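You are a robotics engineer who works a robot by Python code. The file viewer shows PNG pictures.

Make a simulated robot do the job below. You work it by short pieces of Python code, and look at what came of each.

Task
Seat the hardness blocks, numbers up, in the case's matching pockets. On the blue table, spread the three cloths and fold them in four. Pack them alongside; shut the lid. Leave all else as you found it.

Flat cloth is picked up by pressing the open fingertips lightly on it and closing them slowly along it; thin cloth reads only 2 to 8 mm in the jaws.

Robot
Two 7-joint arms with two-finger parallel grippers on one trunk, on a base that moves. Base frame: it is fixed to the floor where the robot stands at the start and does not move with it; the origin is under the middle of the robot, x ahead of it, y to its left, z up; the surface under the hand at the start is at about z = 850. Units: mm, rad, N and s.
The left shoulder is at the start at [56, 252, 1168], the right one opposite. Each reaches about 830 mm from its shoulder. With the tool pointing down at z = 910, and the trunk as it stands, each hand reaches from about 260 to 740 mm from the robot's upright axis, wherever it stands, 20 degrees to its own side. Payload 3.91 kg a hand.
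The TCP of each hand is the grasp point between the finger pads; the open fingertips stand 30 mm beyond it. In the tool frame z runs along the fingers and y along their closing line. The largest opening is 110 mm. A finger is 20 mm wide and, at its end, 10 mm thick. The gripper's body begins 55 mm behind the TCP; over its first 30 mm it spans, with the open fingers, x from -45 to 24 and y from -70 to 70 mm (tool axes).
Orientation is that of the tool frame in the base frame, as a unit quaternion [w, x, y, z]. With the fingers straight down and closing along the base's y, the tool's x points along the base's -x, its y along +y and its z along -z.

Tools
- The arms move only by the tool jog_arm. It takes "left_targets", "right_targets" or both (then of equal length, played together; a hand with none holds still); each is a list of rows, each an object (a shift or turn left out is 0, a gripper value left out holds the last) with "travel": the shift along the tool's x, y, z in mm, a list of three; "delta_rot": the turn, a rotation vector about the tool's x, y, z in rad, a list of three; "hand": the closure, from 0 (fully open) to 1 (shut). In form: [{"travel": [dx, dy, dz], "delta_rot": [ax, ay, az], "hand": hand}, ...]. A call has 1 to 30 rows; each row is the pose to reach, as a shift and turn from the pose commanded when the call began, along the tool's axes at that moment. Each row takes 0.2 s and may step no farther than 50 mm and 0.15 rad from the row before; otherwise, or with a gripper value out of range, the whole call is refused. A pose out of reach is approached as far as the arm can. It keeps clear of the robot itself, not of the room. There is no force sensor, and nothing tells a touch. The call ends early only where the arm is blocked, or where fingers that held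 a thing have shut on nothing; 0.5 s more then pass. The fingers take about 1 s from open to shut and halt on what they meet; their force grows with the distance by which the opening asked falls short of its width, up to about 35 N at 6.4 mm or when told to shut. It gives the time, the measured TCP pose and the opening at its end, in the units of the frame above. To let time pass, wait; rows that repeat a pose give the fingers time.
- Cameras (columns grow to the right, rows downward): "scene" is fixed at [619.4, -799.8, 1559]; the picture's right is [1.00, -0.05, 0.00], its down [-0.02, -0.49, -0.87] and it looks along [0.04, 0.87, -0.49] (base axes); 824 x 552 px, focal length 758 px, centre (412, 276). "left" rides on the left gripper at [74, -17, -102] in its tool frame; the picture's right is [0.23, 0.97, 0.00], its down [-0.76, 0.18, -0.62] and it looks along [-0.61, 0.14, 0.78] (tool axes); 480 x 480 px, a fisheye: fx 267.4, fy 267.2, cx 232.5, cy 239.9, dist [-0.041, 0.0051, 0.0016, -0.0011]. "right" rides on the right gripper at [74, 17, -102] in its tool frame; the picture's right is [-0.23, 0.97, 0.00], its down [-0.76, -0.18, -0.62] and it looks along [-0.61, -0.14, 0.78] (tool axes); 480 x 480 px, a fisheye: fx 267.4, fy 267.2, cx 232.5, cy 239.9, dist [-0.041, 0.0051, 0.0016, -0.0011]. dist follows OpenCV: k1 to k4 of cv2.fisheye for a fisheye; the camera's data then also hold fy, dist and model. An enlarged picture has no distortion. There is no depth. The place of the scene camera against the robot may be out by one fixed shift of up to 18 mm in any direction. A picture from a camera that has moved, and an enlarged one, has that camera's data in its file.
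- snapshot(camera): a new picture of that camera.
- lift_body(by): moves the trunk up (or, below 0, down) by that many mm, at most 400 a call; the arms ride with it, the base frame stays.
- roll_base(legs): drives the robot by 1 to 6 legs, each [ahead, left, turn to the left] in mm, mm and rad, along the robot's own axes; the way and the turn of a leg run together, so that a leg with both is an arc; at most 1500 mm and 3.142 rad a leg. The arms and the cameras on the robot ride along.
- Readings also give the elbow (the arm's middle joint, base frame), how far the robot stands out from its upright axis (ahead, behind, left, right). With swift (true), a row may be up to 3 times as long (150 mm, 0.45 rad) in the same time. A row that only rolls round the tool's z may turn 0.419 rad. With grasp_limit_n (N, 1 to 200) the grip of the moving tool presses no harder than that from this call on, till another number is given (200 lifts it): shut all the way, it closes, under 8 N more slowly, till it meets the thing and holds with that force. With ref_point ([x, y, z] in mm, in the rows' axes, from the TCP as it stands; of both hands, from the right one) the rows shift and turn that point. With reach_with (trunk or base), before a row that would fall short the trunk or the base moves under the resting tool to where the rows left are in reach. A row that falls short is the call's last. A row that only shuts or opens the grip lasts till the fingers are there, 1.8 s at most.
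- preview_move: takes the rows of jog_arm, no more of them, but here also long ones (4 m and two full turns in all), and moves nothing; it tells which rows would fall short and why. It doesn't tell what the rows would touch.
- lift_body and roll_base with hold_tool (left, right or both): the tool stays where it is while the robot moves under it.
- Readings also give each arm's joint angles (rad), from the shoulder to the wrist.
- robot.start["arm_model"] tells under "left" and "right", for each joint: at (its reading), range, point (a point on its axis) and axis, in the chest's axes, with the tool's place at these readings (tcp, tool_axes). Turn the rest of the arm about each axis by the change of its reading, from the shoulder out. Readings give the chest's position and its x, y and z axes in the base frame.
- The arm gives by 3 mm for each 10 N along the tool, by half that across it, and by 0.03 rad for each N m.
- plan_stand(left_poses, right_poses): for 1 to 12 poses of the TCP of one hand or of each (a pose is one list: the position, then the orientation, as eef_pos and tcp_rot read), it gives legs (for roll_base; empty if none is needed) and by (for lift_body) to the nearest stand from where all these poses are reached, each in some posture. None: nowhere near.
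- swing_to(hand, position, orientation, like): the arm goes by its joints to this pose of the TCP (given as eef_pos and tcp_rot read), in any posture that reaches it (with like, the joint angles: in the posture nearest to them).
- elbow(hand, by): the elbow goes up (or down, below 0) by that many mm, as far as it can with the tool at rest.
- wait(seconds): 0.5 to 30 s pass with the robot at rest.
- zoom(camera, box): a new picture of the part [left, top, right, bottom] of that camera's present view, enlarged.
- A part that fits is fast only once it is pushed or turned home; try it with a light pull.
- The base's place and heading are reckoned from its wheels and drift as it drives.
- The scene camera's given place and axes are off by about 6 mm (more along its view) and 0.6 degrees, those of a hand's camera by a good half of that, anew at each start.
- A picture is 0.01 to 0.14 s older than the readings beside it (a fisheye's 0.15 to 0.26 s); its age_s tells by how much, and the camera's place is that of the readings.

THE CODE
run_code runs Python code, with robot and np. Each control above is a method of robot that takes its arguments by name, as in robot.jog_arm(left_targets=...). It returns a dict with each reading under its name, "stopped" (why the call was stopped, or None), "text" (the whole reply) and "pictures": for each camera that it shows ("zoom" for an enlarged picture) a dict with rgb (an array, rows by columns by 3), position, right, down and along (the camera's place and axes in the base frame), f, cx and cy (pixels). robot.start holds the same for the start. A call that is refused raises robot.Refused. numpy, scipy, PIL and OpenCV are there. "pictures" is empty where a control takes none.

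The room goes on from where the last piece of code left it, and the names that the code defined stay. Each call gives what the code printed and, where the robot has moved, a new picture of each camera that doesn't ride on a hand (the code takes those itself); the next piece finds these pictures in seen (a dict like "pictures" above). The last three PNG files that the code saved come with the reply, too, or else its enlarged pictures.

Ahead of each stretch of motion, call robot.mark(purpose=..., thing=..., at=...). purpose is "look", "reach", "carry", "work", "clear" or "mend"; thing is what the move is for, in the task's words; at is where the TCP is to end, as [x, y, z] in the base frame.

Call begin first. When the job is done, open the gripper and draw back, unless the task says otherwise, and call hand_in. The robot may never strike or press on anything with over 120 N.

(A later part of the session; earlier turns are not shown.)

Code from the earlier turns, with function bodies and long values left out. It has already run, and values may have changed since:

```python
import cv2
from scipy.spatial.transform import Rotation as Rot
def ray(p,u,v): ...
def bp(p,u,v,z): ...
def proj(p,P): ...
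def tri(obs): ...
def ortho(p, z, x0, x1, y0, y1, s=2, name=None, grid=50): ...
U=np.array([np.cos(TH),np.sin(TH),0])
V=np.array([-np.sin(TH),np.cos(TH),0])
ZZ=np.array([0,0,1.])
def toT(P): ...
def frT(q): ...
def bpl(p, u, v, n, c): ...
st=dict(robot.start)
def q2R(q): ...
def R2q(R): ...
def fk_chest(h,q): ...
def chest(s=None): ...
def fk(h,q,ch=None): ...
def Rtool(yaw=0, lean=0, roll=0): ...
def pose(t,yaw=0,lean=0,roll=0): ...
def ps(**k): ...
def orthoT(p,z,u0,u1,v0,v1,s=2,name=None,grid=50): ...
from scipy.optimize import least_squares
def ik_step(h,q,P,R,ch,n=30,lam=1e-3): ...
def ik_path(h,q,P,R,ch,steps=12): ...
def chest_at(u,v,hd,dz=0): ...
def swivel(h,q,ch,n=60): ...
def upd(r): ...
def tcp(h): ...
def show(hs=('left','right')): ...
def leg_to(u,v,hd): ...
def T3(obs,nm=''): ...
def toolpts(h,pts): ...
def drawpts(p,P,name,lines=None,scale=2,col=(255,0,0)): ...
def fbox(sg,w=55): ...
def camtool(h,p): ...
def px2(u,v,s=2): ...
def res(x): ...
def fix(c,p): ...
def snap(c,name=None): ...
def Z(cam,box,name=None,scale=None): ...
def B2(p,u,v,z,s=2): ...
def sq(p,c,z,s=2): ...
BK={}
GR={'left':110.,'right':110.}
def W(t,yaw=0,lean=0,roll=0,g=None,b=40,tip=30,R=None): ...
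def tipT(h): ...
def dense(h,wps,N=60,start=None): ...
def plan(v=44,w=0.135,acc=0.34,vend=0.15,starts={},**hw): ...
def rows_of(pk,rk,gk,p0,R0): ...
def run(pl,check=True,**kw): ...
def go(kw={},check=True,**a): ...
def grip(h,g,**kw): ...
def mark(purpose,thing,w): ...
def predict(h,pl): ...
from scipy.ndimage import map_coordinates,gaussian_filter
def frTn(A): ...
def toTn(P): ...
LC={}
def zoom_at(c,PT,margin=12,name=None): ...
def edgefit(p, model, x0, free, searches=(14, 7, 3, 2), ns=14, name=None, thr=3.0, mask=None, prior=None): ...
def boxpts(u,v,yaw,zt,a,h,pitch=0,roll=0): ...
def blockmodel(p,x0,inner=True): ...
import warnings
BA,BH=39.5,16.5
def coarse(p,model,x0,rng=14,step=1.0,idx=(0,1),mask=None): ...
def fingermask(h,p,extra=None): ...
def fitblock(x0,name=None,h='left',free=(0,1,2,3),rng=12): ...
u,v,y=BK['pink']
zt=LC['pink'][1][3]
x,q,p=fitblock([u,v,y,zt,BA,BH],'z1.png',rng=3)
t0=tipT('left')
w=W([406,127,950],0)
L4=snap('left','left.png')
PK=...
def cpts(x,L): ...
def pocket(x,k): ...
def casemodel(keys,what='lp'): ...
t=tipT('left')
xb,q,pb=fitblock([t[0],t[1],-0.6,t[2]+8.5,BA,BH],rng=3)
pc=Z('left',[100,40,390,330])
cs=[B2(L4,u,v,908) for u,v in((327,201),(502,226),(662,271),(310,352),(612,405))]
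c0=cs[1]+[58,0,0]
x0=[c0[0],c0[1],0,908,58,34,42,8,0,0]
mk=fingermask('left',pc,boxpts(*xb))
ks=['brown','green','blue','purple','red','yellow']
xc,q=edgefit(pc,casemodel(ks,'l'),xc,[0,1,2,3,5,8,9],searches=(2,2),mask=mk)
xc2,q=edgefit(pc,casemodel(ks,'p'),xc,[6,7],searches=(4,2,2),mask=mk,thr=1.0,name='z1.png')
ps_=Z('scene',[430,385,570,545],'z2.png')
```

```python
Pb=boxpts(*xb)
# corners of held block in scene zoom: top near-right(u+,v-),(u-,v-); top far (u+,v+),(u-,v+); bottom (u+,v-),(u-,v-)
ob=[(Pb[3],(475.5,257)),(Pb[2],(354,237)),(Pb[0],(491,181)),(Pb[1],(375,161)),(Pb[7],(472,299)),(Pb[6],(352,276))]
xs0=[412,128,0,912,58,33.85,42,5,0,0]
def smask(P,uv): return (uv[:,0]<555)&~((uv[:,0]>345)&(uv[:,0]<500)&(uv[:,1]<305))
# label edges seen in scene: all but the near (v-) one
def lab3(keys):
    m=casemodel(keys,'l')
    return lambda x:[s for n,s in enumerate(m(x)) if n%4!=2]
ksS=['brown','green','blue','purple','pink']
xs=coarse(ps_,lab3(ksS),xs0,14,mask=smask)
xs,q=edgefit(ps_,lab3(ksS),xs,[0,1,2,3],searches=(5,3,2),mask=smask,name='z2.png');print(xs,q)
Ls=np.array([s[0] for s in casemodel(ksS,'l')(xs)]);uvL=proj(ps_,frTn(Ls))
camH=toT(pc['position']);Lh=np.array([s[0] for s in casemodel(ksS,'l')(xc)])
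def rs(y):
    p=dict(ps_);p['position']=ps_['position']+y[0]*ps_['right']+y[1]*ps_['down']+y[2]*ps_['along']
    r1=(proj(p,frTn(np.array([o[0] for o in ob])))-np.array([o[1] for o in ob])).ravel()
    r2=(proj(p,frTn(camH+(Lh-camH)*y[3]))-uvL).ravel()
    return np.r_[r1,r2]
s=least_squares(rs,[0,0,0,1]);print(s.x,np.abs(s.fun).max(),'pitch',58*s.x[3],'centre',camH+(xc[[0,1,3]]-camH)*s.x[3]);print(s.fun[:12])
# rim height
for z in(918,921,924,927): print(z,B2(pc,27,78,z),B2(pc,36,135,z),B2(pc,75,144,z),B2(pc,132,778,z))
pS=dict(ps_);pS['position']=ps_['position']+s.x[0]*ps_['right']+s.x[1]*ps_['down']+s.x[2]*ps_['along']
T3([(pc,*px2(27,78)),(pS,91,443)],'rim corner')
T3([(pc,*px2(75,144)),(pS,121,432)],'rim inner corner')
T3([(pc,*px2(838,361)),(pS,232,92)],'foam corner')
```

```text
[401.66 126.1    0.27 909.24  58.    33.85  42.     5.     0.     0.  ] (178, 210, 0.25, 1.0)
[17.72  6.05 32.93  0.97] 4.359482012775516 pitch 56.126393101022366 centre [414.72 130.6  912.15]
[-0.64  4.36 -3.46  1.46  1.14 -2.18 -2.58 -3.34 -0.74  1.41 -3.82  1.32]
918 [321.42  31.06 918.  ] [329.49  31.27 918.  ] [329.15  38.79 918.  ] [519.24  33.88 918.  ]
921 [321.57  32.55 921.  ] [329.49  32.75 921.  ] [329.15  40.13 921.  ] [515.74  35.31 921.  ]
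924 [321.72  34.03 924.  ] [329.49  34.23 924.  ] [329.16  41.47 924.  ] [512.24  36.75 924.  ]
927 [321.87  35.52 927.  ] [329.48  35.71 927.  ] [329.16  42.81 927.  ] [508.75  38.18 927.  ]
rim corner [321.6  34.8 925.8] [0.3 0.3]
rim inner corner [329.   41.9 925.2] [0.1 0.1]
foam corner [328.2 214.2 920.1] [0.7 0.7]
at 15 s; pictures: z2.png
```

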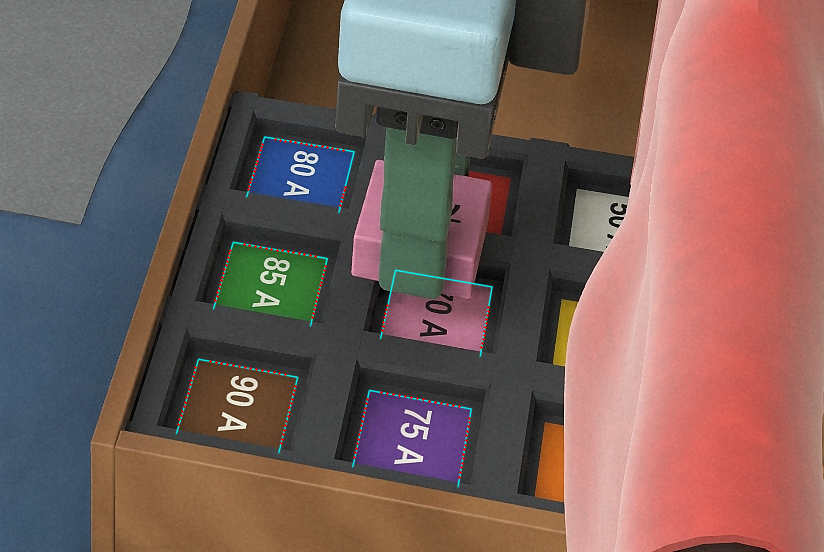

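```python
k_=s.x[3];XC=np.array([414.72,130.6,0.95,912.15,58*k_,33.85*k_,42.15*k_,4.82*k_,-0.23,-0.67]);SSH=s.x[:3].copy()
def relW(h,pivot,d,dyaw=0,g=None,b=10):
    p,R=tcp(h);Rz=Rot.from_euler('z',dyaw,degrees=True).as_matrix();c=frT(pivot)
    return dict(p=c+Rz@(p-c)+d[0]*U+d[1]*V+d[2]*ZZ,R=Rz@R,g=g,b=b)
pk=pocket(XC,'pink');bc=xb[[0,1,3]]
w=relW('left',bc,pk+[0,0,8+3+BH]-bc,XC[2]-xb[2])
r=go(left=[w]);print(tipT('left'))
def measure(keys,xb0,name='z1.png',rng=4):
    xb,q,pb=fitblock(xb0,rng=3)
    pc=Z('left',[90,30,400,340]);mk=fingermask('left',pc,boxpts(*xb))
    x=coarse(pc,casemodel(keys,'l'),XC,rng,mask=mk)
    x,q2=edgefit(pc,casemodel(keys,'l'),x,[0,1,2,3],searches=(4,3,2),mask=mk,name=name)
    print('block',xb[:4],q,'case',x[:4],q2);return xb,x
t=tipT('left');off=bc-np.array([407.03,126.37,950.1])
xb,xc=measure(['brown','green','blue','purple','red','yellow'],[*(t+off)[:2],XC[2],(t+off)[2],BA,BH])
print('to go',pocket(xc,'pink')+[0,0,BH]-xb[[0,1,3]],xc[2]-xb[2])
ps_=Z('scene',[470,440,550,500],'z2.png')
```

```text
[413.54 130.21 930.7 ]
block [413.98 130.39   1.15 939.41] (70, 98, 0.26, 0.99) case [413.45 133.09   1.49 908.6 ] (292, 336, 0.04, 1.0)
to go [ -0.53   2.7  -14.31] 0.33872544979525343
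at 16 s; pictures: scene, z1.png, z2.png
```

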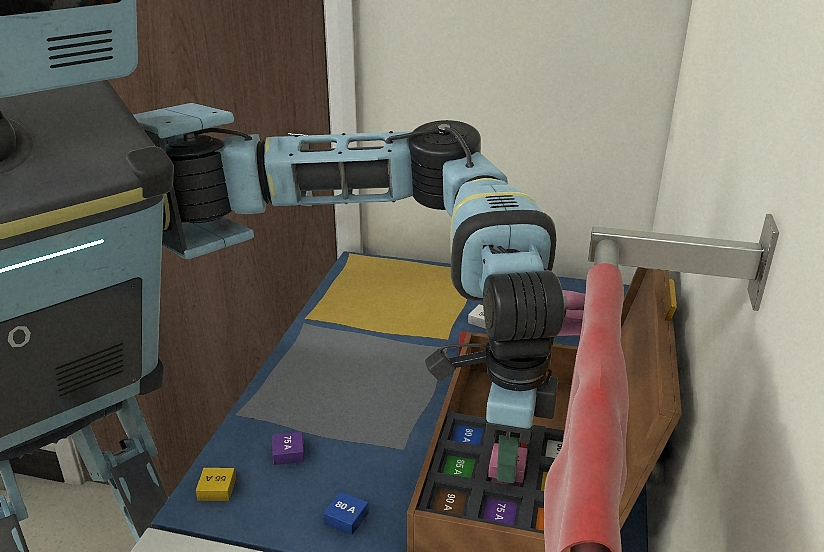

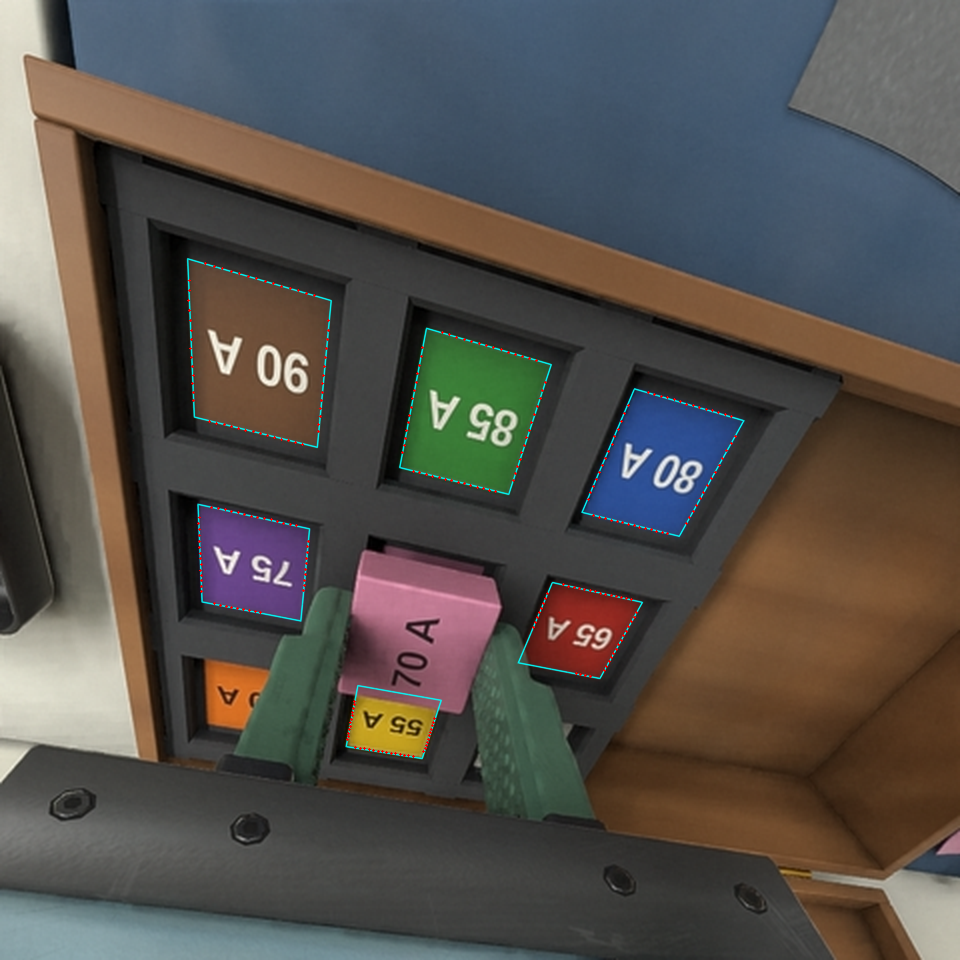

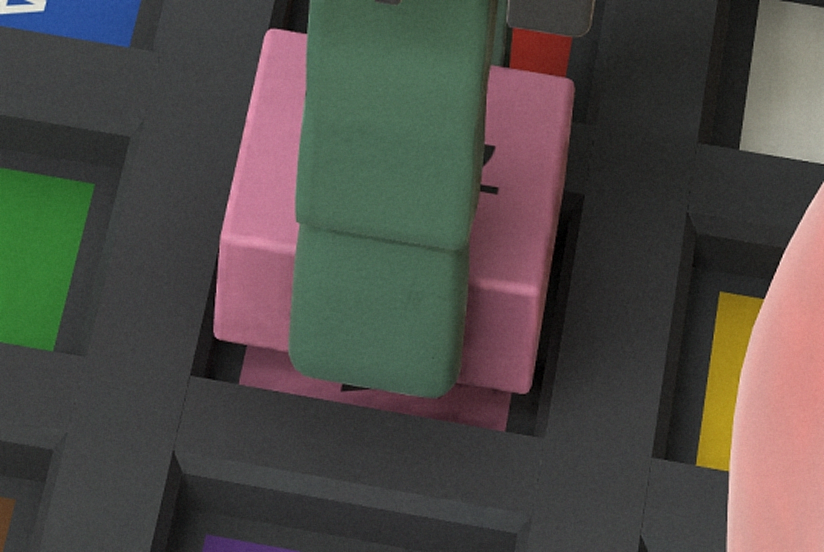

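```python
K6=['brown','green','blue','purple','red','yellow']
xb,xc=measure(K6,xb);print(tipT('left'))
d=pocket(xc,'pink')+[0,0,BH]-xb[[0,1,3]];print(d)
t0=tipT('left');off=xb[[0,1,3]]-t0
r=go(left=[relW('left',xb[[0,1,3]],[d[0],d[1],-5.5],xc[2]-xb[2])]);t=tipT('left');print(t-t0);show(['left'])
XC[:4]=xc[:4]
xb,xc=measure(K6,[*(t+off)[:2],XC[2],(t+off)[2],BA,BH])
print('to go',pocket(xc,'pink')+[0,0,BH]-xb[[0,1,3]],xc[2]-xb[2])
ps_=Z('scene',[470,440,550,500],'z2.png')
```

```text
block [414.02 130.4    1.22 939.31] (70, 98, 0.26, 0.99) case [413.45 133.09   1.49 908.61] (292, 336, 0.03, 1.0)
[413.54 130.21 930.7 ]
[ -0.57   2.68 -14.2 ]
[-0.69  2.61 -5.3 ]
left T [412.9 132.8 955.4] yaw 1.5 z-axis [-0. -0. -1.] grip 39.0 elbow [ 270.  403. 1183.] q [ 2.1   0.99 -1.8   1.56  1.64 -1.44  1.21]
t 16.4 robot [-241.3  131. ] -35.3 out [590.0, 280.0, 580.0, 530.0] chest [174.0, 27.6, 1174.4]
block [413.41 132.99   1.24 934.23] (70, 98, 0.32, 1.0) case [411.92 132.55   1.03 913.32] (298, 336, 0.05, 1.0)
to go [-1.49 -0.44 -4.4 ] -0.20439378523610063
at 16 s; pictures: scene, z1.png, z2.png
```

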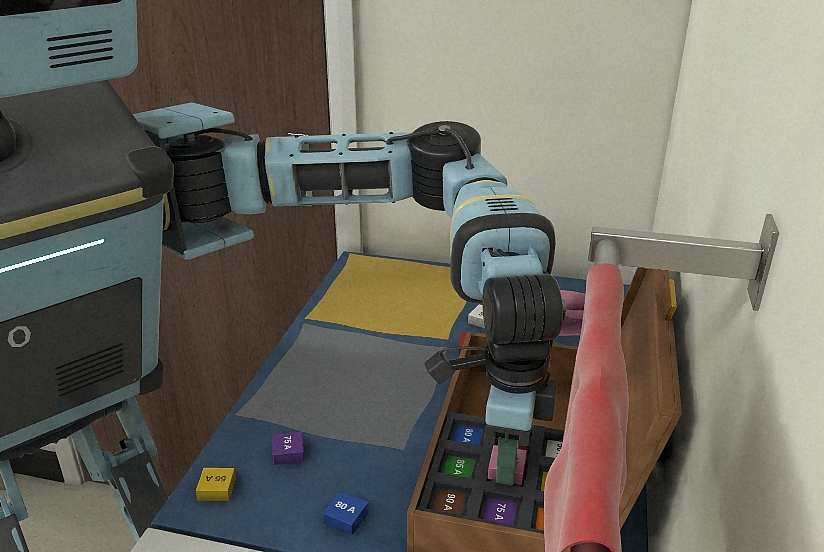

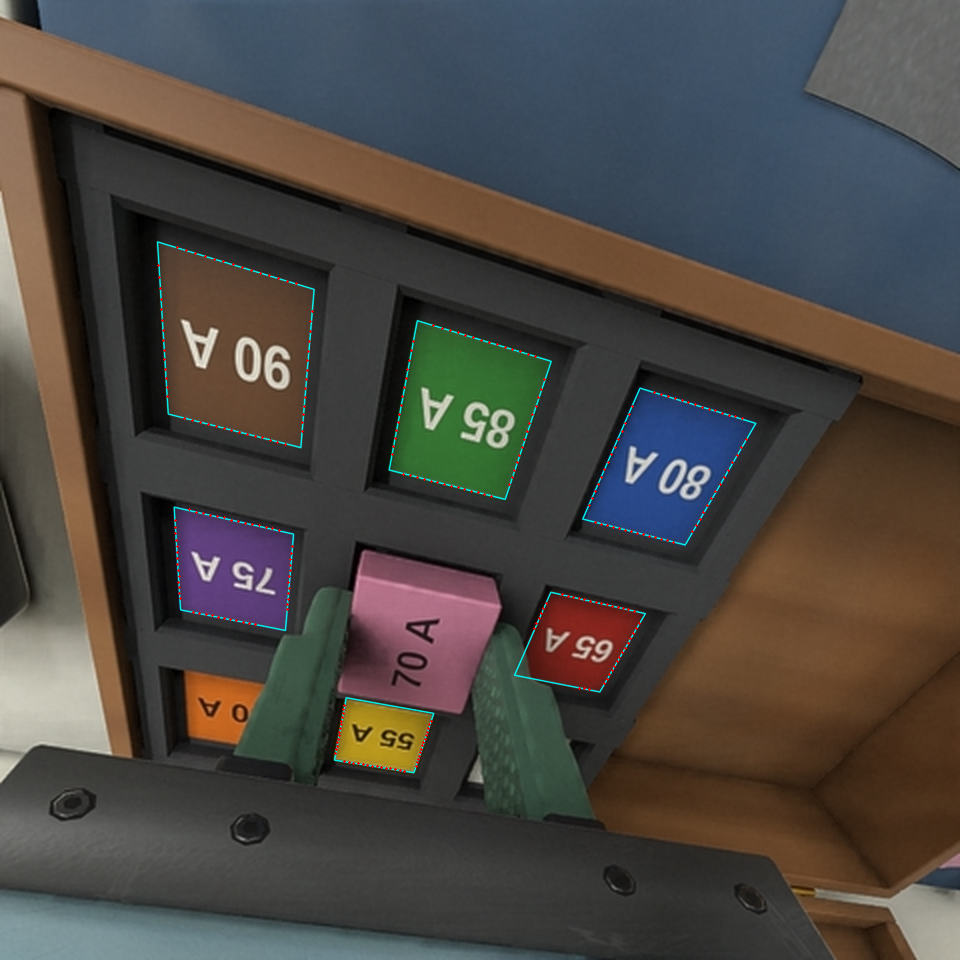

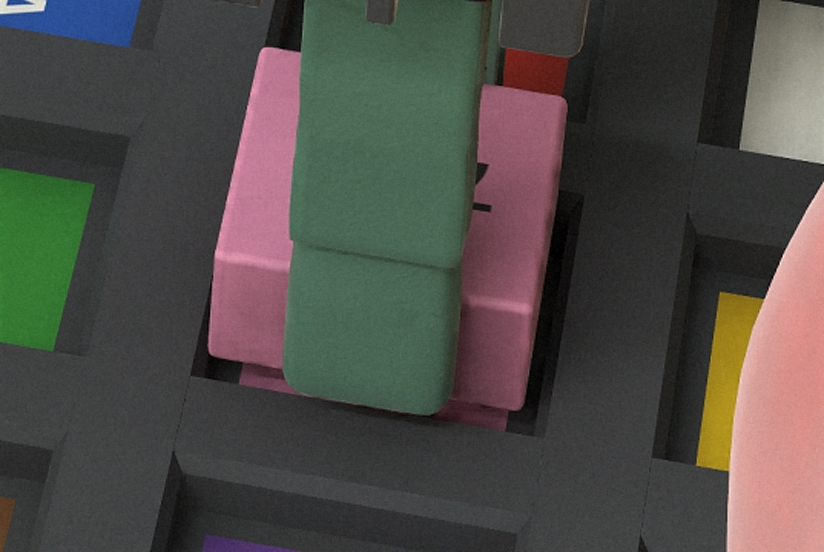

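```python
upd(robot.wait(seconds=0.5));print(tipT('left'))
xb,xc=measure(K6,xb)
print('to go',pocket(xc,'pink')+[0,0,BH]-xb[[0,1,3]],xc[2]-xb[2])
```

```text
[412.94 132.85 925.1 ]
block [413.52 133.1    1.21 933.89] (70, 98, 0.29, 1.0) case [412.09 131.94   1.03 913.47] (297, 336, 0.05, 1.0)
to go [-1.43 -1.16 -3.92] -0.18036301307455105
at 17 s; pictures: scene, z1.png
```

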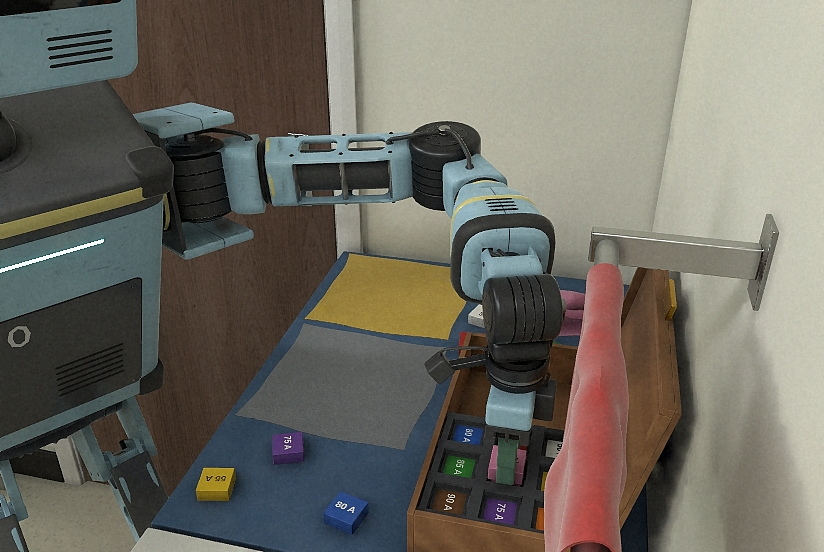

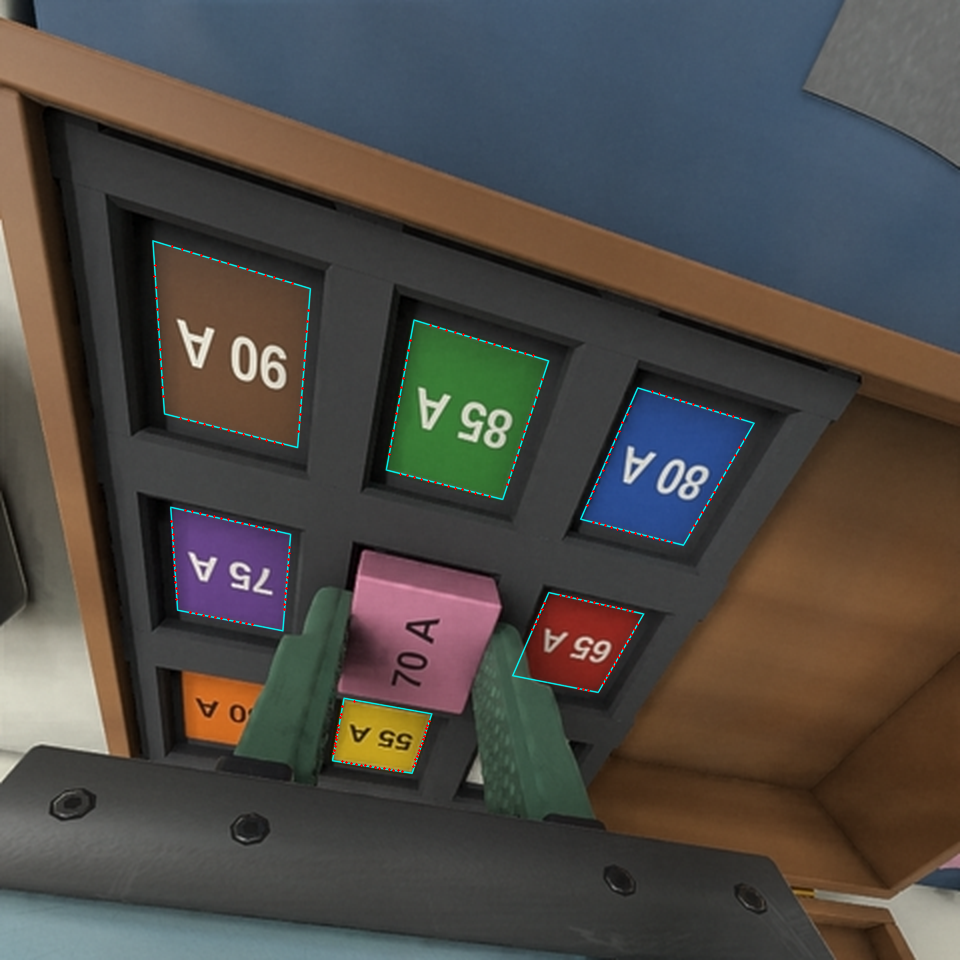

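```python
pc=Z('left',[90,30,400,340]);camH=toT(pc['position'])
ps_=Z('scene',[440,410,560,530],'z2.png');pS=dict(ps_);pS['position']=ps_['position']+17.7*ps_['right']+6*ps_['down']
def smask(P,uv): return (uv[:,0]<600)&~((uv[:,0]>335)&(uv[:,0]<560)&(uv[:,1]<345))
ksS=['brown','green','blue','purple']
xs0=xc.copy();xs0[4:8]*=58/xs0[4];xs0[3]=909;xs0[8:]=0
xs=coarse(pS,lab3(ksS),xs0,10,mask=smask);xs,q=edgefit(pS,lab3(ksS),xs,[0,1,2,3],searches=(5,3,2),mask=smask,name='z2.png');print(xs,q)
def bm(x):
    Q=boxpts(*x);L=lambda a,b,s0,s1:(Q[a]+(Q[b]-Q[a])*s0,Q[a]+(Q[b]-Q[a])*s1)
    return [L(1,2,0,1),L(0,3,0,1),L(2,6,0,1),L(3,7,0,1),L(1,0,0.02,0.14),L(1,0,0.75,0.98),L(6,7,0.02,0.2),L(6,7,0.82,0.98)]
x=coarse(pS,bm,xb,8,0.5);xbs,q=edgefit(pS,bm,x,[0,1],searches=(4,2,2),name='z3.png');print('block in scene',xbs,q,'hand',xb)
Ls=np.array([s[0] for s in casemodel(ksS,'l')(xs)]);uvL=proj(pS,frTn(Ls));Lh=np.array([s[0] for s in casemodel(ksS,'l')(xc)])
uvB=proj(pS,frTn(boxpts(*xbs)))
def rs(y):
    p=dict(pS);p['position']=pS['position']+y[0]*pS['right']+y[1]*pS['down']+y[2]*pS['along']
    return np.r_[(proj(p,frTn(boxpts(*xb)))-uvB).ravel(),(proj(p,frTn(camH+(Lh-camH)*y[3]))-uvL).ravel()]
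s=least_squares(rs,[0,0,0,1]);print(s.x,np.abs(s.fun).max(),'pitch',xc[4]*s.x[3],'centre',camH+(xc[[0,1,3]]-camH)*s.x[3])
```

```text
[419.58 127.7    0.26 903.83  58.    33.85  42.15   4.82   0.     0.  ] (168, 168, 0.24, 1.0)
block in scene [419.01 125.79   1.21 933.89  39.5   16.5 ] (63, 112, 0.63, 0.68) hand [413.52 133.1    1.21 933.89  39.5   16.5 ]
[-3.13 -4.54  7.06  1.04] 7.326538148880331 pitch 58.41706287690208 centre [415.19 132.62 907.66]
at 17 s; pictures: z2.png, z3.png
```

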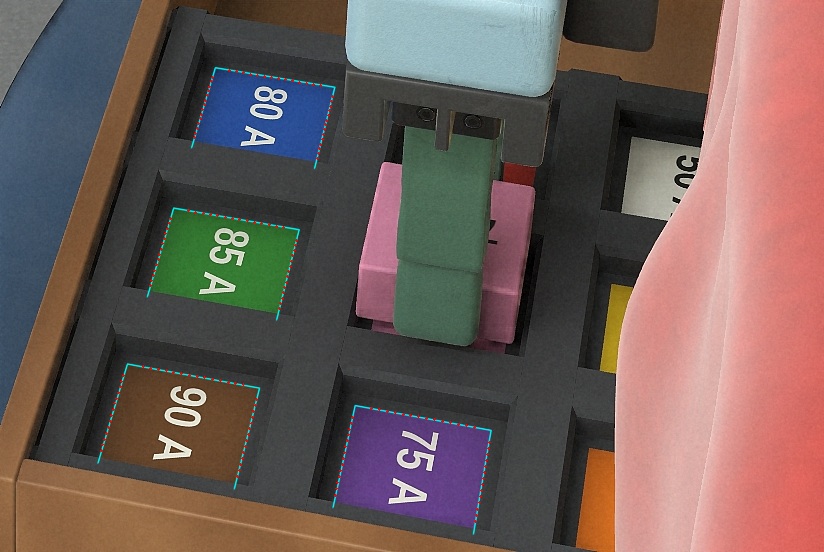

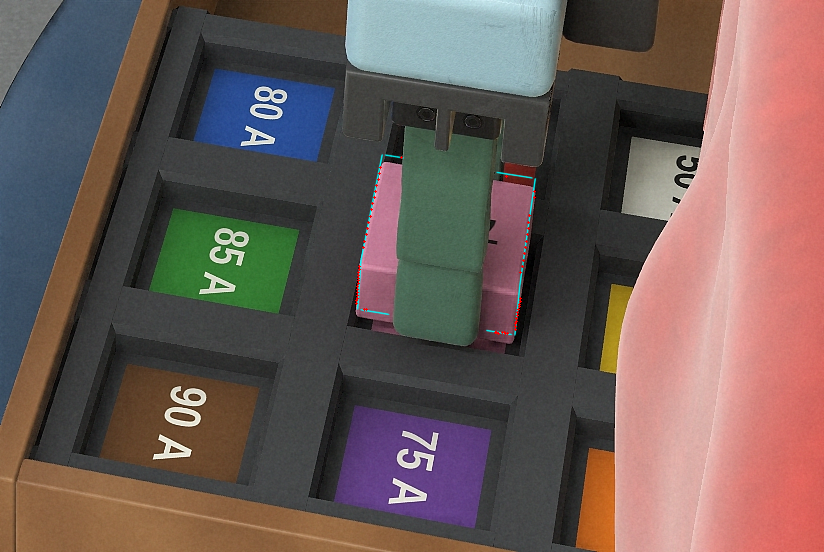

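```python
k_=57.7/xc[4];XC=xc.copy();XC[4:8]*=k_;XC[[0,1,3]]=camH+(xc[[0,1,3]]-camH)*k_;print(XC)
def hold(pl,n=2):
    return {h:(np.r_[x[0],np.repeat(x[0][-1:],n,0)],np.r_[x[1],np.repeat(x[1][-1:],n,0)],np.r_[x[2],np.repeat(x[2][-1:],n,0)],x[3],x[4]) for h,x in pl.items()}
def go(kw={},check=True,n=0,**a):
    pl=plan(**a)
    return run(hold(pl,n) if n else pl,check=check,**kw)
d=pocket(XC,'pink')+[0,0,BH+0.8]-xb[[0,1,3]];print(d)
t0=tipT('left');off=xb[[0,1,3]]-t0
r=go(left=[relW('left',xb[[0,1,3]],d,0)],v=6,n=1);t=tipT('left');print(t-t0,t)
xb,xc=measure(K6,[*(t+off)[:2],XC[2],(t+off)[2],BA,BH])
print('to go',pocket(xc,'pink')+[0,0,BH]-xb[[0,1,3]],xc[2]-xb[2])
ps_=Z('scene',[470,440,550,500],'z2.png')
```

```text
[414.22 132.41   1.03 909.48  57.7   33.67  41.93   4.8   -0.23  -0.67]
[ 0.7  -0.69 -7.11]
[ 0.18 -0.75 -5.8 ] [413.12 132.1  919.3 ]
block [414.04 132.22   2.09 927.78] (70, 98, 0.26, 0.9) case [414.25 132.19   1.05 909.37] (297, 336, 0.06, 1.0)
to go [ 0.21 -0.03 -1.91] -1.0362208386848242
at 18 s; pictures: scene, z1.png, z2.png
```

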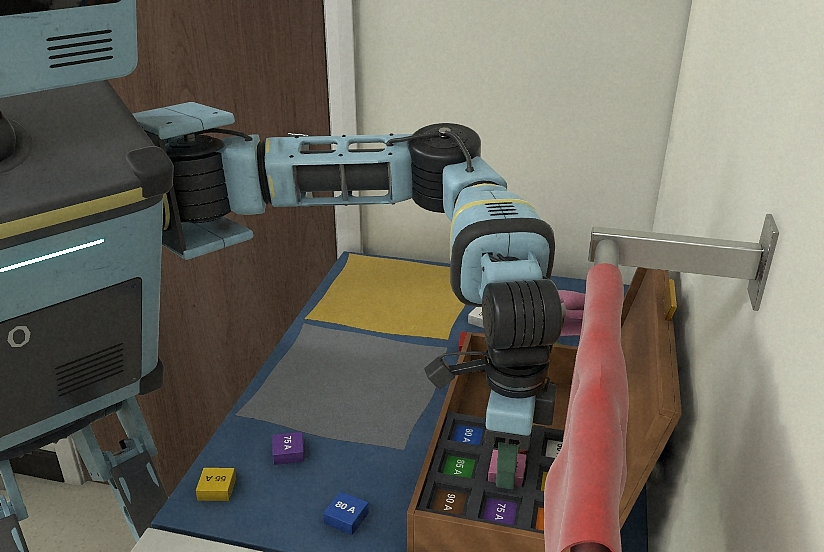

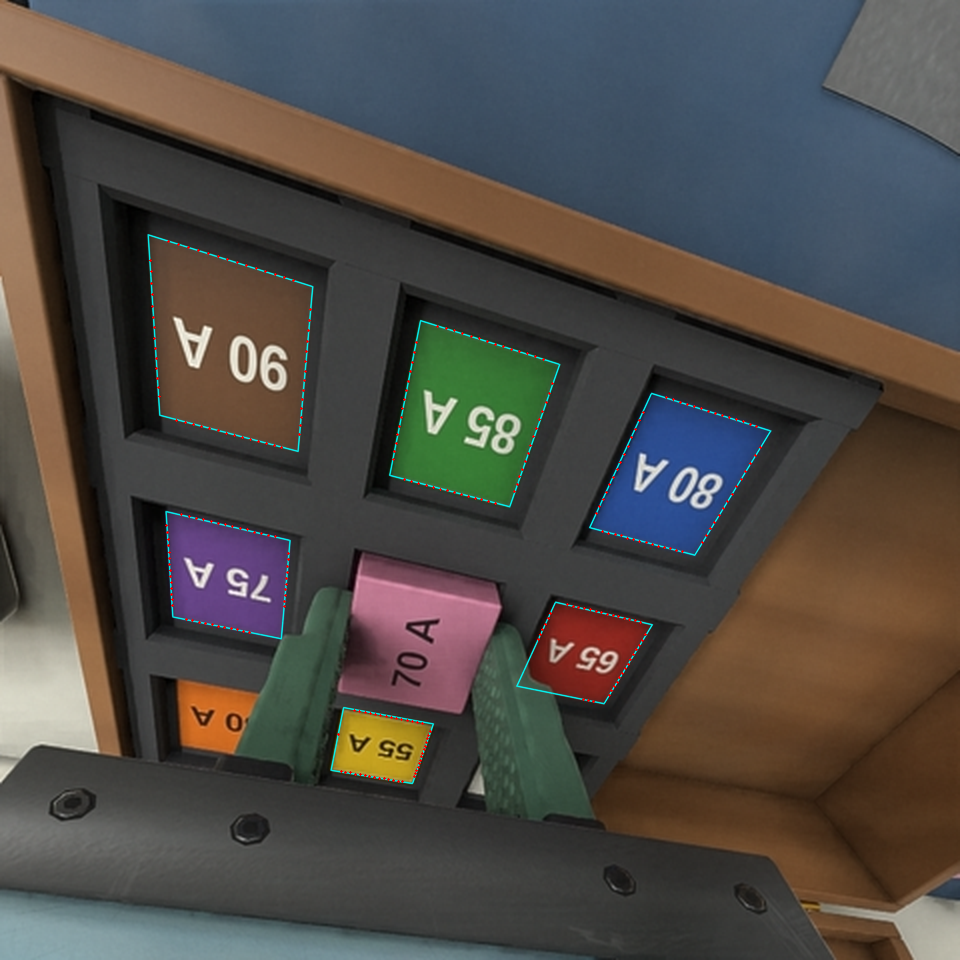

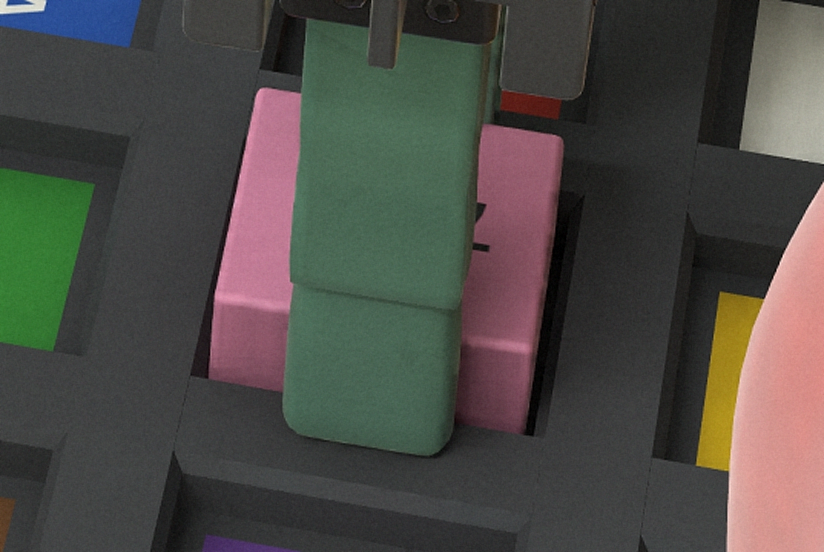

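```python
XC[:4]=xc[:4]
SEAT=['pink'];NUM=dict(white='50',yellow='55',orange='60',red='65',pink='70',purple='75',blue='80',green='85',brown='90')
def nm(k): return f'hardness block {NUM[k]} A'
def settle(): upd(robot.wait(seconds=0.5))
def release(k,g=46):
    mark('clear',nm(k),tcp('left')[0]+[0,0,35]);grip('left',g)
def to_block(k,yaw=None,lean=0,g=58,via=[],zh=897):
    u,v,y=BK[k];y=y if yaw is None else yaw;t=tipT('left');R=tcp('left')[1]
    wp=[W([t[0],t[1],958],R=R,b=22)]+via+[W([u,v,955],y,lean,g=g,b=45),W([u,v,zh],y,lean)]
    pl=plan(left=wp);predict('left',pl)
    mark('reach',nm(k),W([u,v,860],y,lean));r=run(pl)
    if r is None: return None
    settle()
    x,q,p=fitblock([u,v,BK[k][2],867,BA,BH],'z1.png');print(k,x,q,'tip',tipT('left'));return x
release('pink')
xb=to_block('blue')
```

```text
left rows 9 elbow v max 408.0 end [ 277.  370. 1177.] [ 2.06  0.88 -1.83  2.09  1.52 -1.38  1.61]
blue [232.21  70.13 -11.79 868.77  39.5   16.5 ] (98, 98, 0.24, 0.98) tip [231.9   71.69 896.6 ]
at 21 s; pictures: scene, z1.png
```

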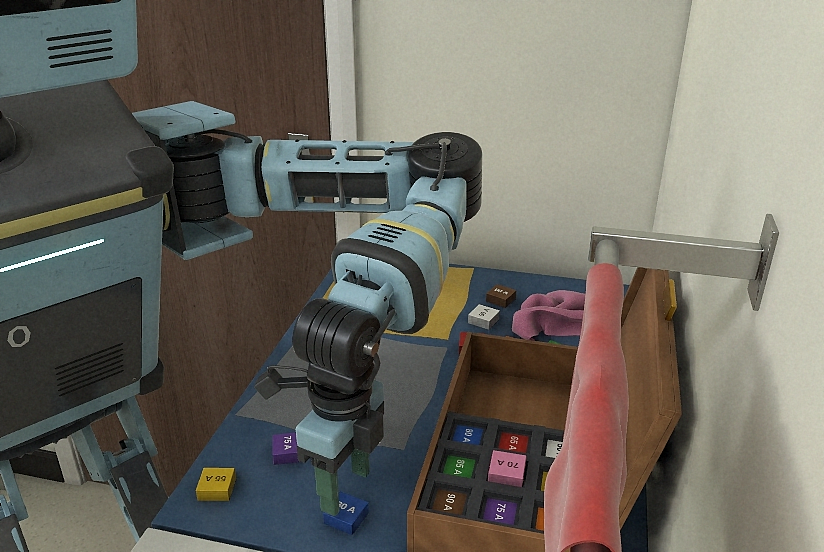

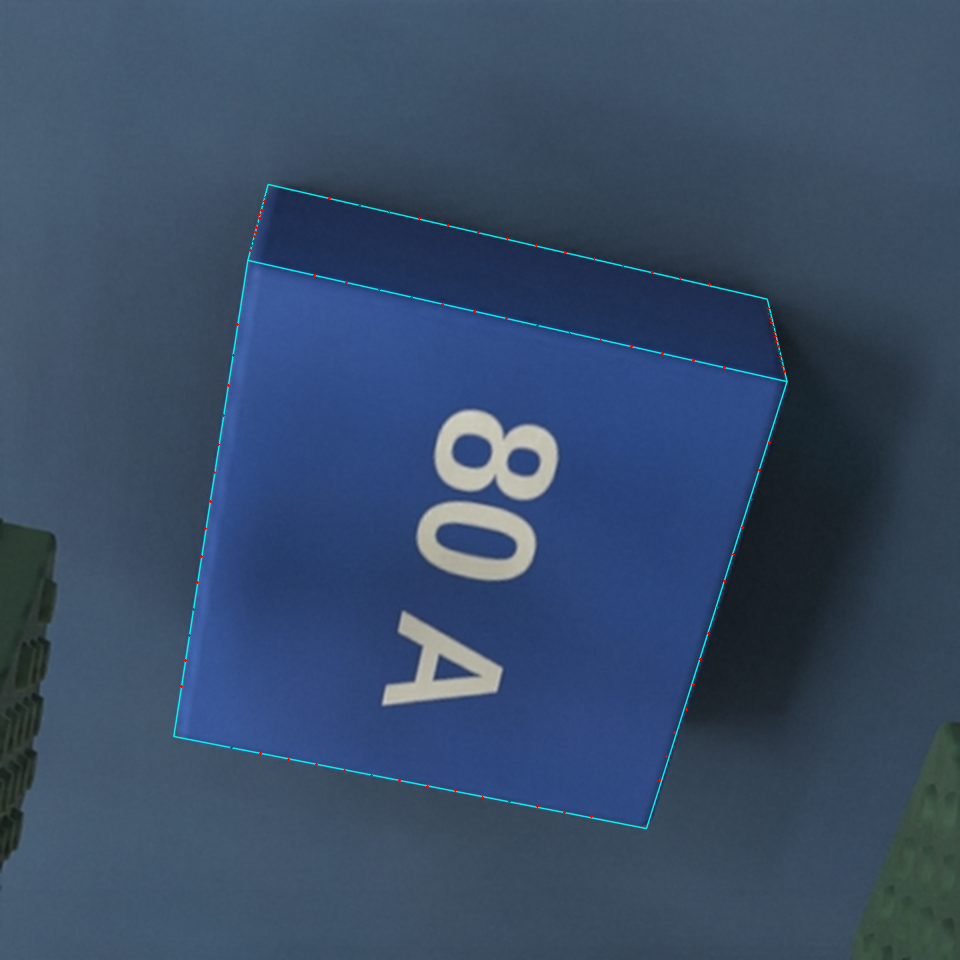

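```python
VIEWS=[(pc,np.r_[414.22,132.41,1.03,909.48,XC[4:]])]
GD=6.5
def pick_carry(k,xb,yaw=None,lean=0,gd=GD,via=[],zc=962,hov=13,pyaw=0):
    global OFF
    y=xb[2] if yaw is None else yaw
    r=go(left=[W([xb[0],xb[1],xb[3]-gd],y,lean,g=min(GR['left'],54))],v=20)
    grip('left',25);print('grip',st['left_grip_width'])
    if st['left_grip_width']<33: print('MISSED');return None
    t=tipT('left');pk=pocket(XC,k);zt=pk[2]+hov+BH-gd
    mark('carry',nm(k),W([pk[0],pk[1],pk[2]+BH-gd],pyaw+XC[2],lean))
    wp=[W([t[0],t[1],zc],y,lean,b=35)]+via+[W([pk[0],pk[1],zc],pyaw+XC[2],lean,b=22),W([pk[0],pk[1],zt],pyaw+XC[2],lean)]
    pl=plan(left=wp);predict('left',pl);r=run(pl)
    if r is None: return None
    settle();t=tipT('left');print('tip',t,'grip',st['left_grip_width'])
    return [t[0],t[1],XC[2],t[2]+gd,BA,BH]
x0=pick_carry('blue',xb)
xb,xc=measure(['brown','green','purple','red','yellow','orange'],x0)
print('to go',pocket(xc,'blue')+[0,0,BH]-xb[[0,1,3]],xc[2]-xb[2])
```

```text
grip 39.0
left rows 9 elbow v max 474.0 end [ 240.  473. 1182.] [ 2.14  1.21 -1.81  1.89  1.6  -1.47  1.3 ]
tip [355.67 188.75 931.9 ] grip 39.0
block [355.13 188.6    0.5  938.21] (72, 98, 0.29, 1.0) case [414.02 133.02   1.1  910.1 ] (212, 336, 0.21, 0.98)
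to go [  0.1    1.   -12.51] 0.6039235890899894
at 27 s; pictures: scene, z1.png
```

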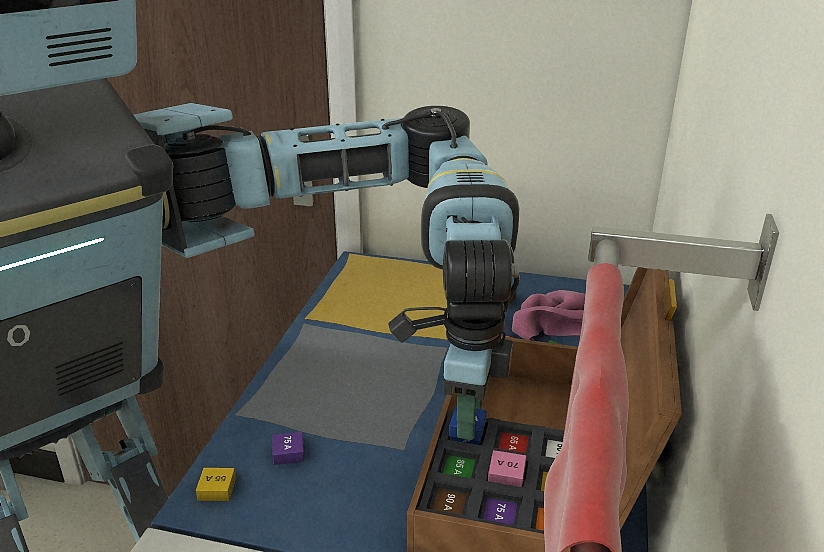

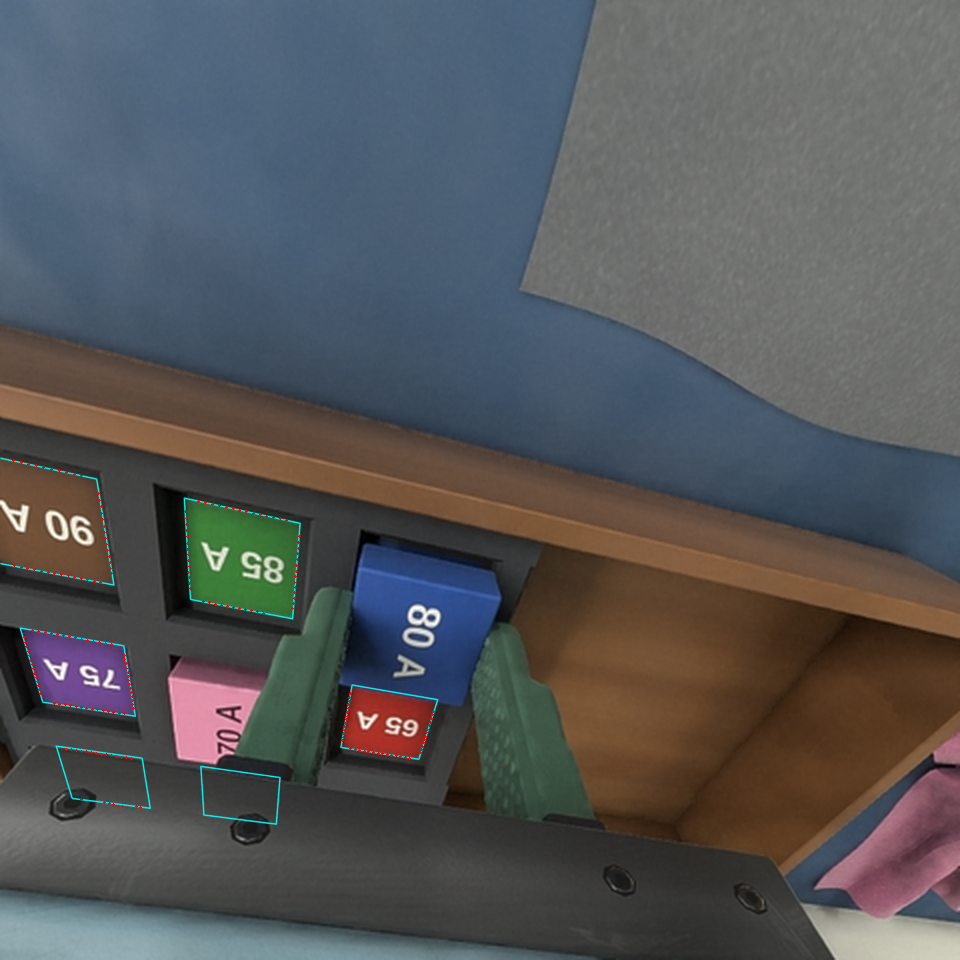

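```python
pc2=Z('left',[90,30,400,340]);tc=camtool('left',pc2)
BN=np.cross(ray(tc,*px2(35,742)),ray(tc,*px2(770,853)));BN/=np.linalg.norm(BN);BN*=np.sign(BN@ray(tc,240,100))
def casemask(p,xb,xc):
    f=fingermask('left',p,boxpts(*xb));R=tcp('left')[1];m=np.zeros(p['rgb'].shape[:2],np.uint8)
    for k in SEAT:
        c=pocket(xc,k);cv2.fillConvexPoly(m,cv2.convexHull(np.round(proj(p,frTn(boxpts(c[0],c[1],xc[2],c[2]+BH,42,BH)))).astype(np.int32)),1)
    def g(P,uv):
        d=frTn(P)-p['position'];d/=np.linalg.norm(d,axis=1,keepdims=True)
        i=np.clip(np.round(uv).astype(int),0,m.shape[0]-1)
        return f(P,uv)&((d@R)@BN>0.01)&(m[i[:,1],i[:,0]]==0)
    return g
mk2=casemask(pc2,xb,xc)
xc,q=edgefit(pc2,casemodel(['brown','green','purple','red'],'l'),xc,[0,1,2,3],searches=(3,2),mask=mk2);print(xc,q)
VIEWS.append((pc2,xc.copy()))
# rim: inner front edge u, inner right edge v, height, thickness (case coords)
def rimmodel(x,r):
    ui,vi,h,th=r;L=lambda a,b:tuple(cpts(x,[a,b]))
    return [L([ui,-85,h],[ui,0,h]),L([ui,0,h],[ui,90,h]),L([ui,90,h],[ui,200,h]),L([ui-th,-90,h],[ui-th,0,h]),L([ui-th,0,h],[ui-th,90,h]),L([ui-th,90,h],[ui-th,200,h]),
            L([-85,vi,h],[0,vi,h]),L([0,vi,h],[85,vi,h]),L([-85,vi-th,h],[0,vi-th,h]),L([0,vi-th,h],[85,vi-th,h])]
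for (p,x),pts in zip(VIEWS,[[(53,110),(300,194),(700,314),(20,88),(0,18),(400,166)],[(200,452),(700,570),(200,423),(700,545)]]):
    R=Rot.from_euler('ZYX',[x[2],x[8],x[9]],degrees=True).as_matrix()
    for h in(12,14,16): print(h,[((B2(p,u,v,x[3]+h)-x[[0,1,3]])@R)[:2].round(1).tolist() for u,v in pts])
d=pocket(xc,'blue')+[0,0,BH]-xb[[0,1,3]];print(d)
def lower(k,xb,xc,left=0.3):
    d=pocket(xc,k)+[0,0,BH+left]-xb[[0,1,3]];dy=(xc[2]-xb[2]+45)%90-45;t0=tipT('left')
    r=go(left=[relW('left',xb[[0,1,3]],[d[0],d[1],-2.5],dy,b=1.5),relW('left',xb[[0,1,3]],d,dy)],v=6)
    print('asked',d,'moved',tipT('left')-t0);return d,tipT('left')-t0
d,m=lower('blue',xb,xc)
ps_=Z('scene',[430,405,510,465],'z2.png')
```

```text
[414.07 132.97   1.08 909.95  57.7   33.67  41.93   4.8   -0.23  -0.67] (188, 224, 0.22, 1.0)
12 [[-88.6, -85.6], [-88.3, -42.2], [-90.1, 42.2], [-90.0, -90.7], [-97.4, -92.0], [-96.4, -24.5]]
14 [[-88.4, -84.6], [-88.1, -41.8], [-89.9, 41.3], [-89.8, -89.6], [-97.1, -90.9], [-96.1, -24.3]]
16 [[-88.3, -83.6], [-88.0, -41.4], [-89.8, 40.4], [-89.6, -88.5], [-96.8, -89.8], [-95.8, -24.2]]
12 [[-92.0, -7.7], [-92.0, 136.0], [-98.9, -7.4], [-98.9, 131.7]]
14 [[-92.6, -7.0], [-92.6, 134.6], [-99.4, -6.8], [-99.4, 130.4]]
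16 [[-93.2, -6.4], [-93.2, 133.2], [-99.9, -6.1], [-99.9, 129.0]]
[  0.17   0.98 -12.67]
asked [  0.17   0.98 -12.37] moved [  0.41   0.69 -12.3 ]
at 28 s; pictures: scene, z2.png
```

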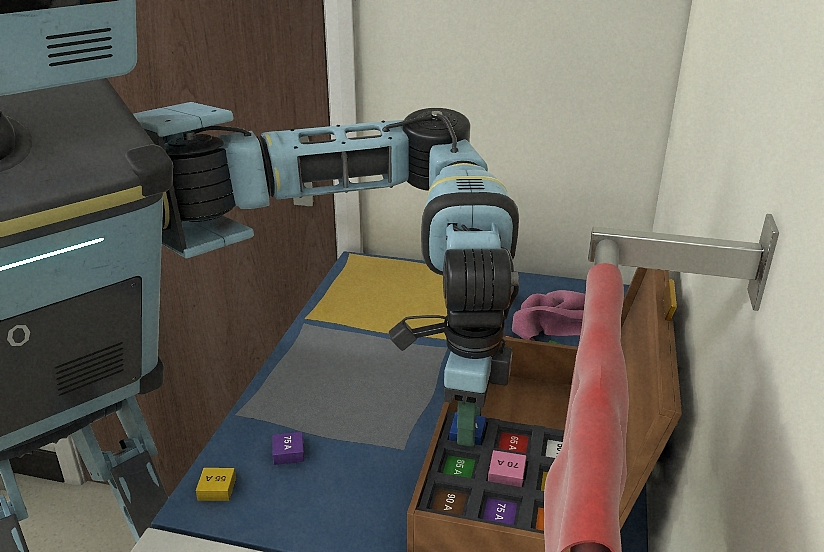

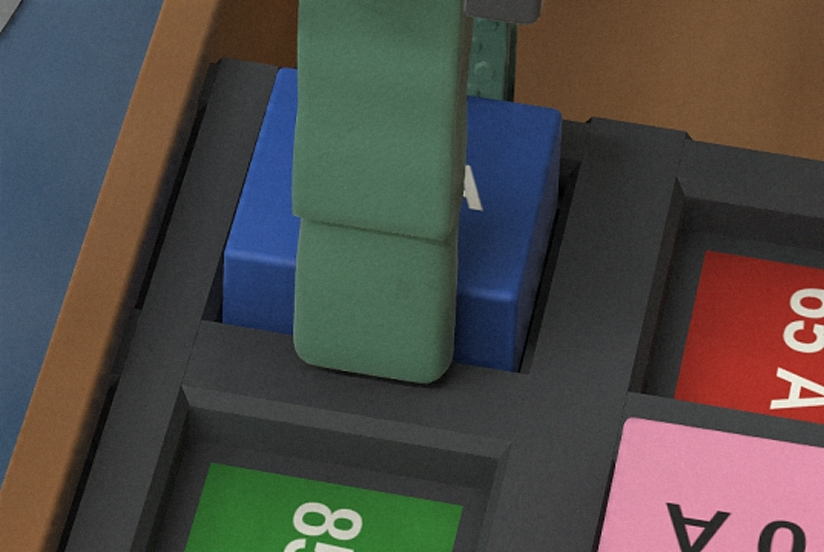

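```python
def measure(k,xb0,name='z1.png',box=(90,30,400,340)):
    xb,q,pb=fitblock(xb0,rng=3)
    pc=Z('left',box);mk=casemask(pc,xb,XC);keys=[a for a in PK if a not in SEAT]
    m=casemodel(keys,'l')
    x,q2=edgefit(pc,m,XC,[0,1,2,3],searches=(5,3,2),mask=mk,name=name,prior=lambda x:(x[:4]-XC[:4])*[0.5,0.5,1.5,0.5])
    d=pocket(x,k)+[0,0,BH]-xb[[0,1,3]]
    print('block',xb[:4],q,'case',x[:4],q2,'to go',d,round(x[2]-xb[2],2));return xb,x
release('blue');SEAT.append('blue')
xb=to_block('purple')
assert abs(xb[3]-868)<3
x0=pick_carry('purple',xb,gd=5.8,hov=17)
xb,xc=measure('purple',x0)
ps_=Z('scene',[460,470,550,535],'z2.png')
```

```text
left rows 10 elbow v max 483.0 end [ 262.  427. 1171.] [ 2.05  1.06 -1.88  2.58  1.38 -1.41  2.57]
PREVIEW left hand would fall short: row 7, 8, 9, 10 (row 7: joint 4 at its end (1 is at the shoulder); short by 17.0 mm and 0.035 rad; the last pose is in reach with the trunk moved by 50.0 mm; with reach_with the robot looks for a place from which the rows are in reach)
Traceback (most recent call last):
  File "code32", line 11, in <module>
    assert abs(xb[3]-868)<3
               ~~^^^
TypeError: 'NoneType' object is not subscriptable
at 28 s; pictures: scene
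```

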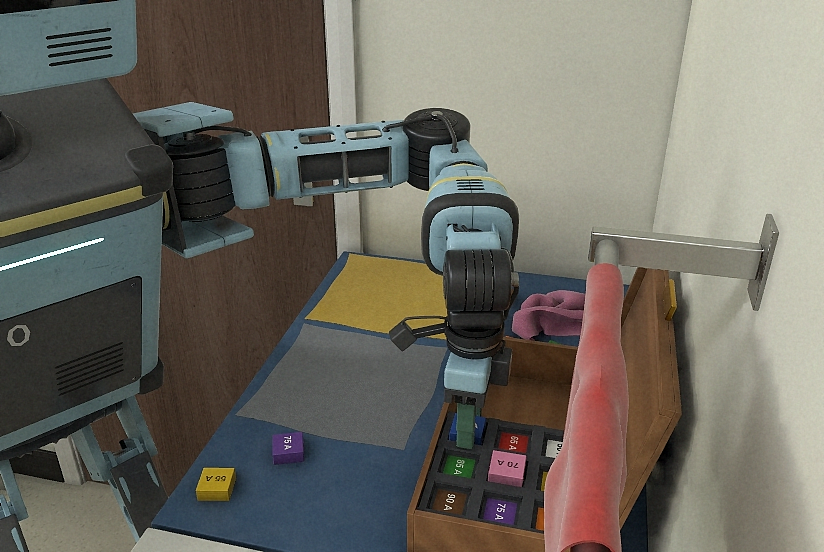

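```python
mark('clear',nm('blue'),tcp('left')[0]+[0,0,60])
r=upd(robot.lift_body(by=60));show(['left']);print(st['chest axes'],tipT('left'))
def to_block(k,yaw=None,lean=0,g=58,via=[],zh=897,zv=950):
    u,v,y=BK[k];y=y if yaw is None else yaw;t=tipT('left');R=tcp('left')[1]
    wp=([W([t[0],t[1],958],R=R,b=22)] if t[2]<945 else [])+via+[W([u,v,zv],y,lean,g=g,b=45),W([u,v,zh],y,lean)]
    pl=plan(left=wp);predict('left',pl)
    mark('reach',nm(k),W([u,v,860],y,lean));r=run(pl)
    if r is None or r.get('stopped'): raise Exception('no go')
    settle()
    x,q,p=fitblock([u,v,BK[k][2],868,BA,BH],'z1.png');print(k,x,q,'tip',tipT('left'))
    assert abs(x[3]-868)<4 and q[0]>50 and q[2]<0.5
    return x
xb=to_block('purple',zv=935)
x0=pick_carry('purple',xb,gd=5.8,hov=17,zc=955)
xb,xc=measure('purple',x0)
ps_=Z('scene',[460,470,550,535],'z2.png')
```

```text
left T [ 356.5  189.1 1008. ] yaw 1.3 z-axis [-0.01  0.01 -1.  ] grip 46.0 elbow [ 221.  464. 1170.] q [ 1.34  1.09 -1.07  1.75  1.38 -1.69  1.23]
t 29.7 robot [-241.3  131. ] -35.3 out [510.0, 280.0, 610.0, 520.0] chest [154.4, 52.8, 1240.4]
[[0.595, -0.7699, -0.231], [0.7912, 0.6115, 0.0], [0.1412, -0.1828, 0.973]] [356.35 189.25 978.  ]
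left rows 9 elbow v max 479.0 end [ 205.  454. 1108.] [ 1.07  1.01 -1.23  2.41  1.1  -1.64  2.35]
purple [121.84 160.22  24.03 867.67  39.5   16.5 ] (70, 70, 0.29, 0.87) tip [121.41 156.23 896.9 ]
grip 39.0
left rows 12 elbow v max 460.0 end [ 246.  333. 1148.] [ 1.44  0.69 -1.16  1.23  1.25 -1.63  1.1 ]
tip [415.61  74.05 937.8 ] grip 39.0
block [416.26  74.09   0.7  942.69] (72, 98, 0.32, 0.99) case [414.11 133.33   1.05 908.56] (265, 392, 0.02, 1.0) to go [ -1.11   1.55 -16.96] 0.35
at 38 s; pictures: scene, z1.png, z2.png
```

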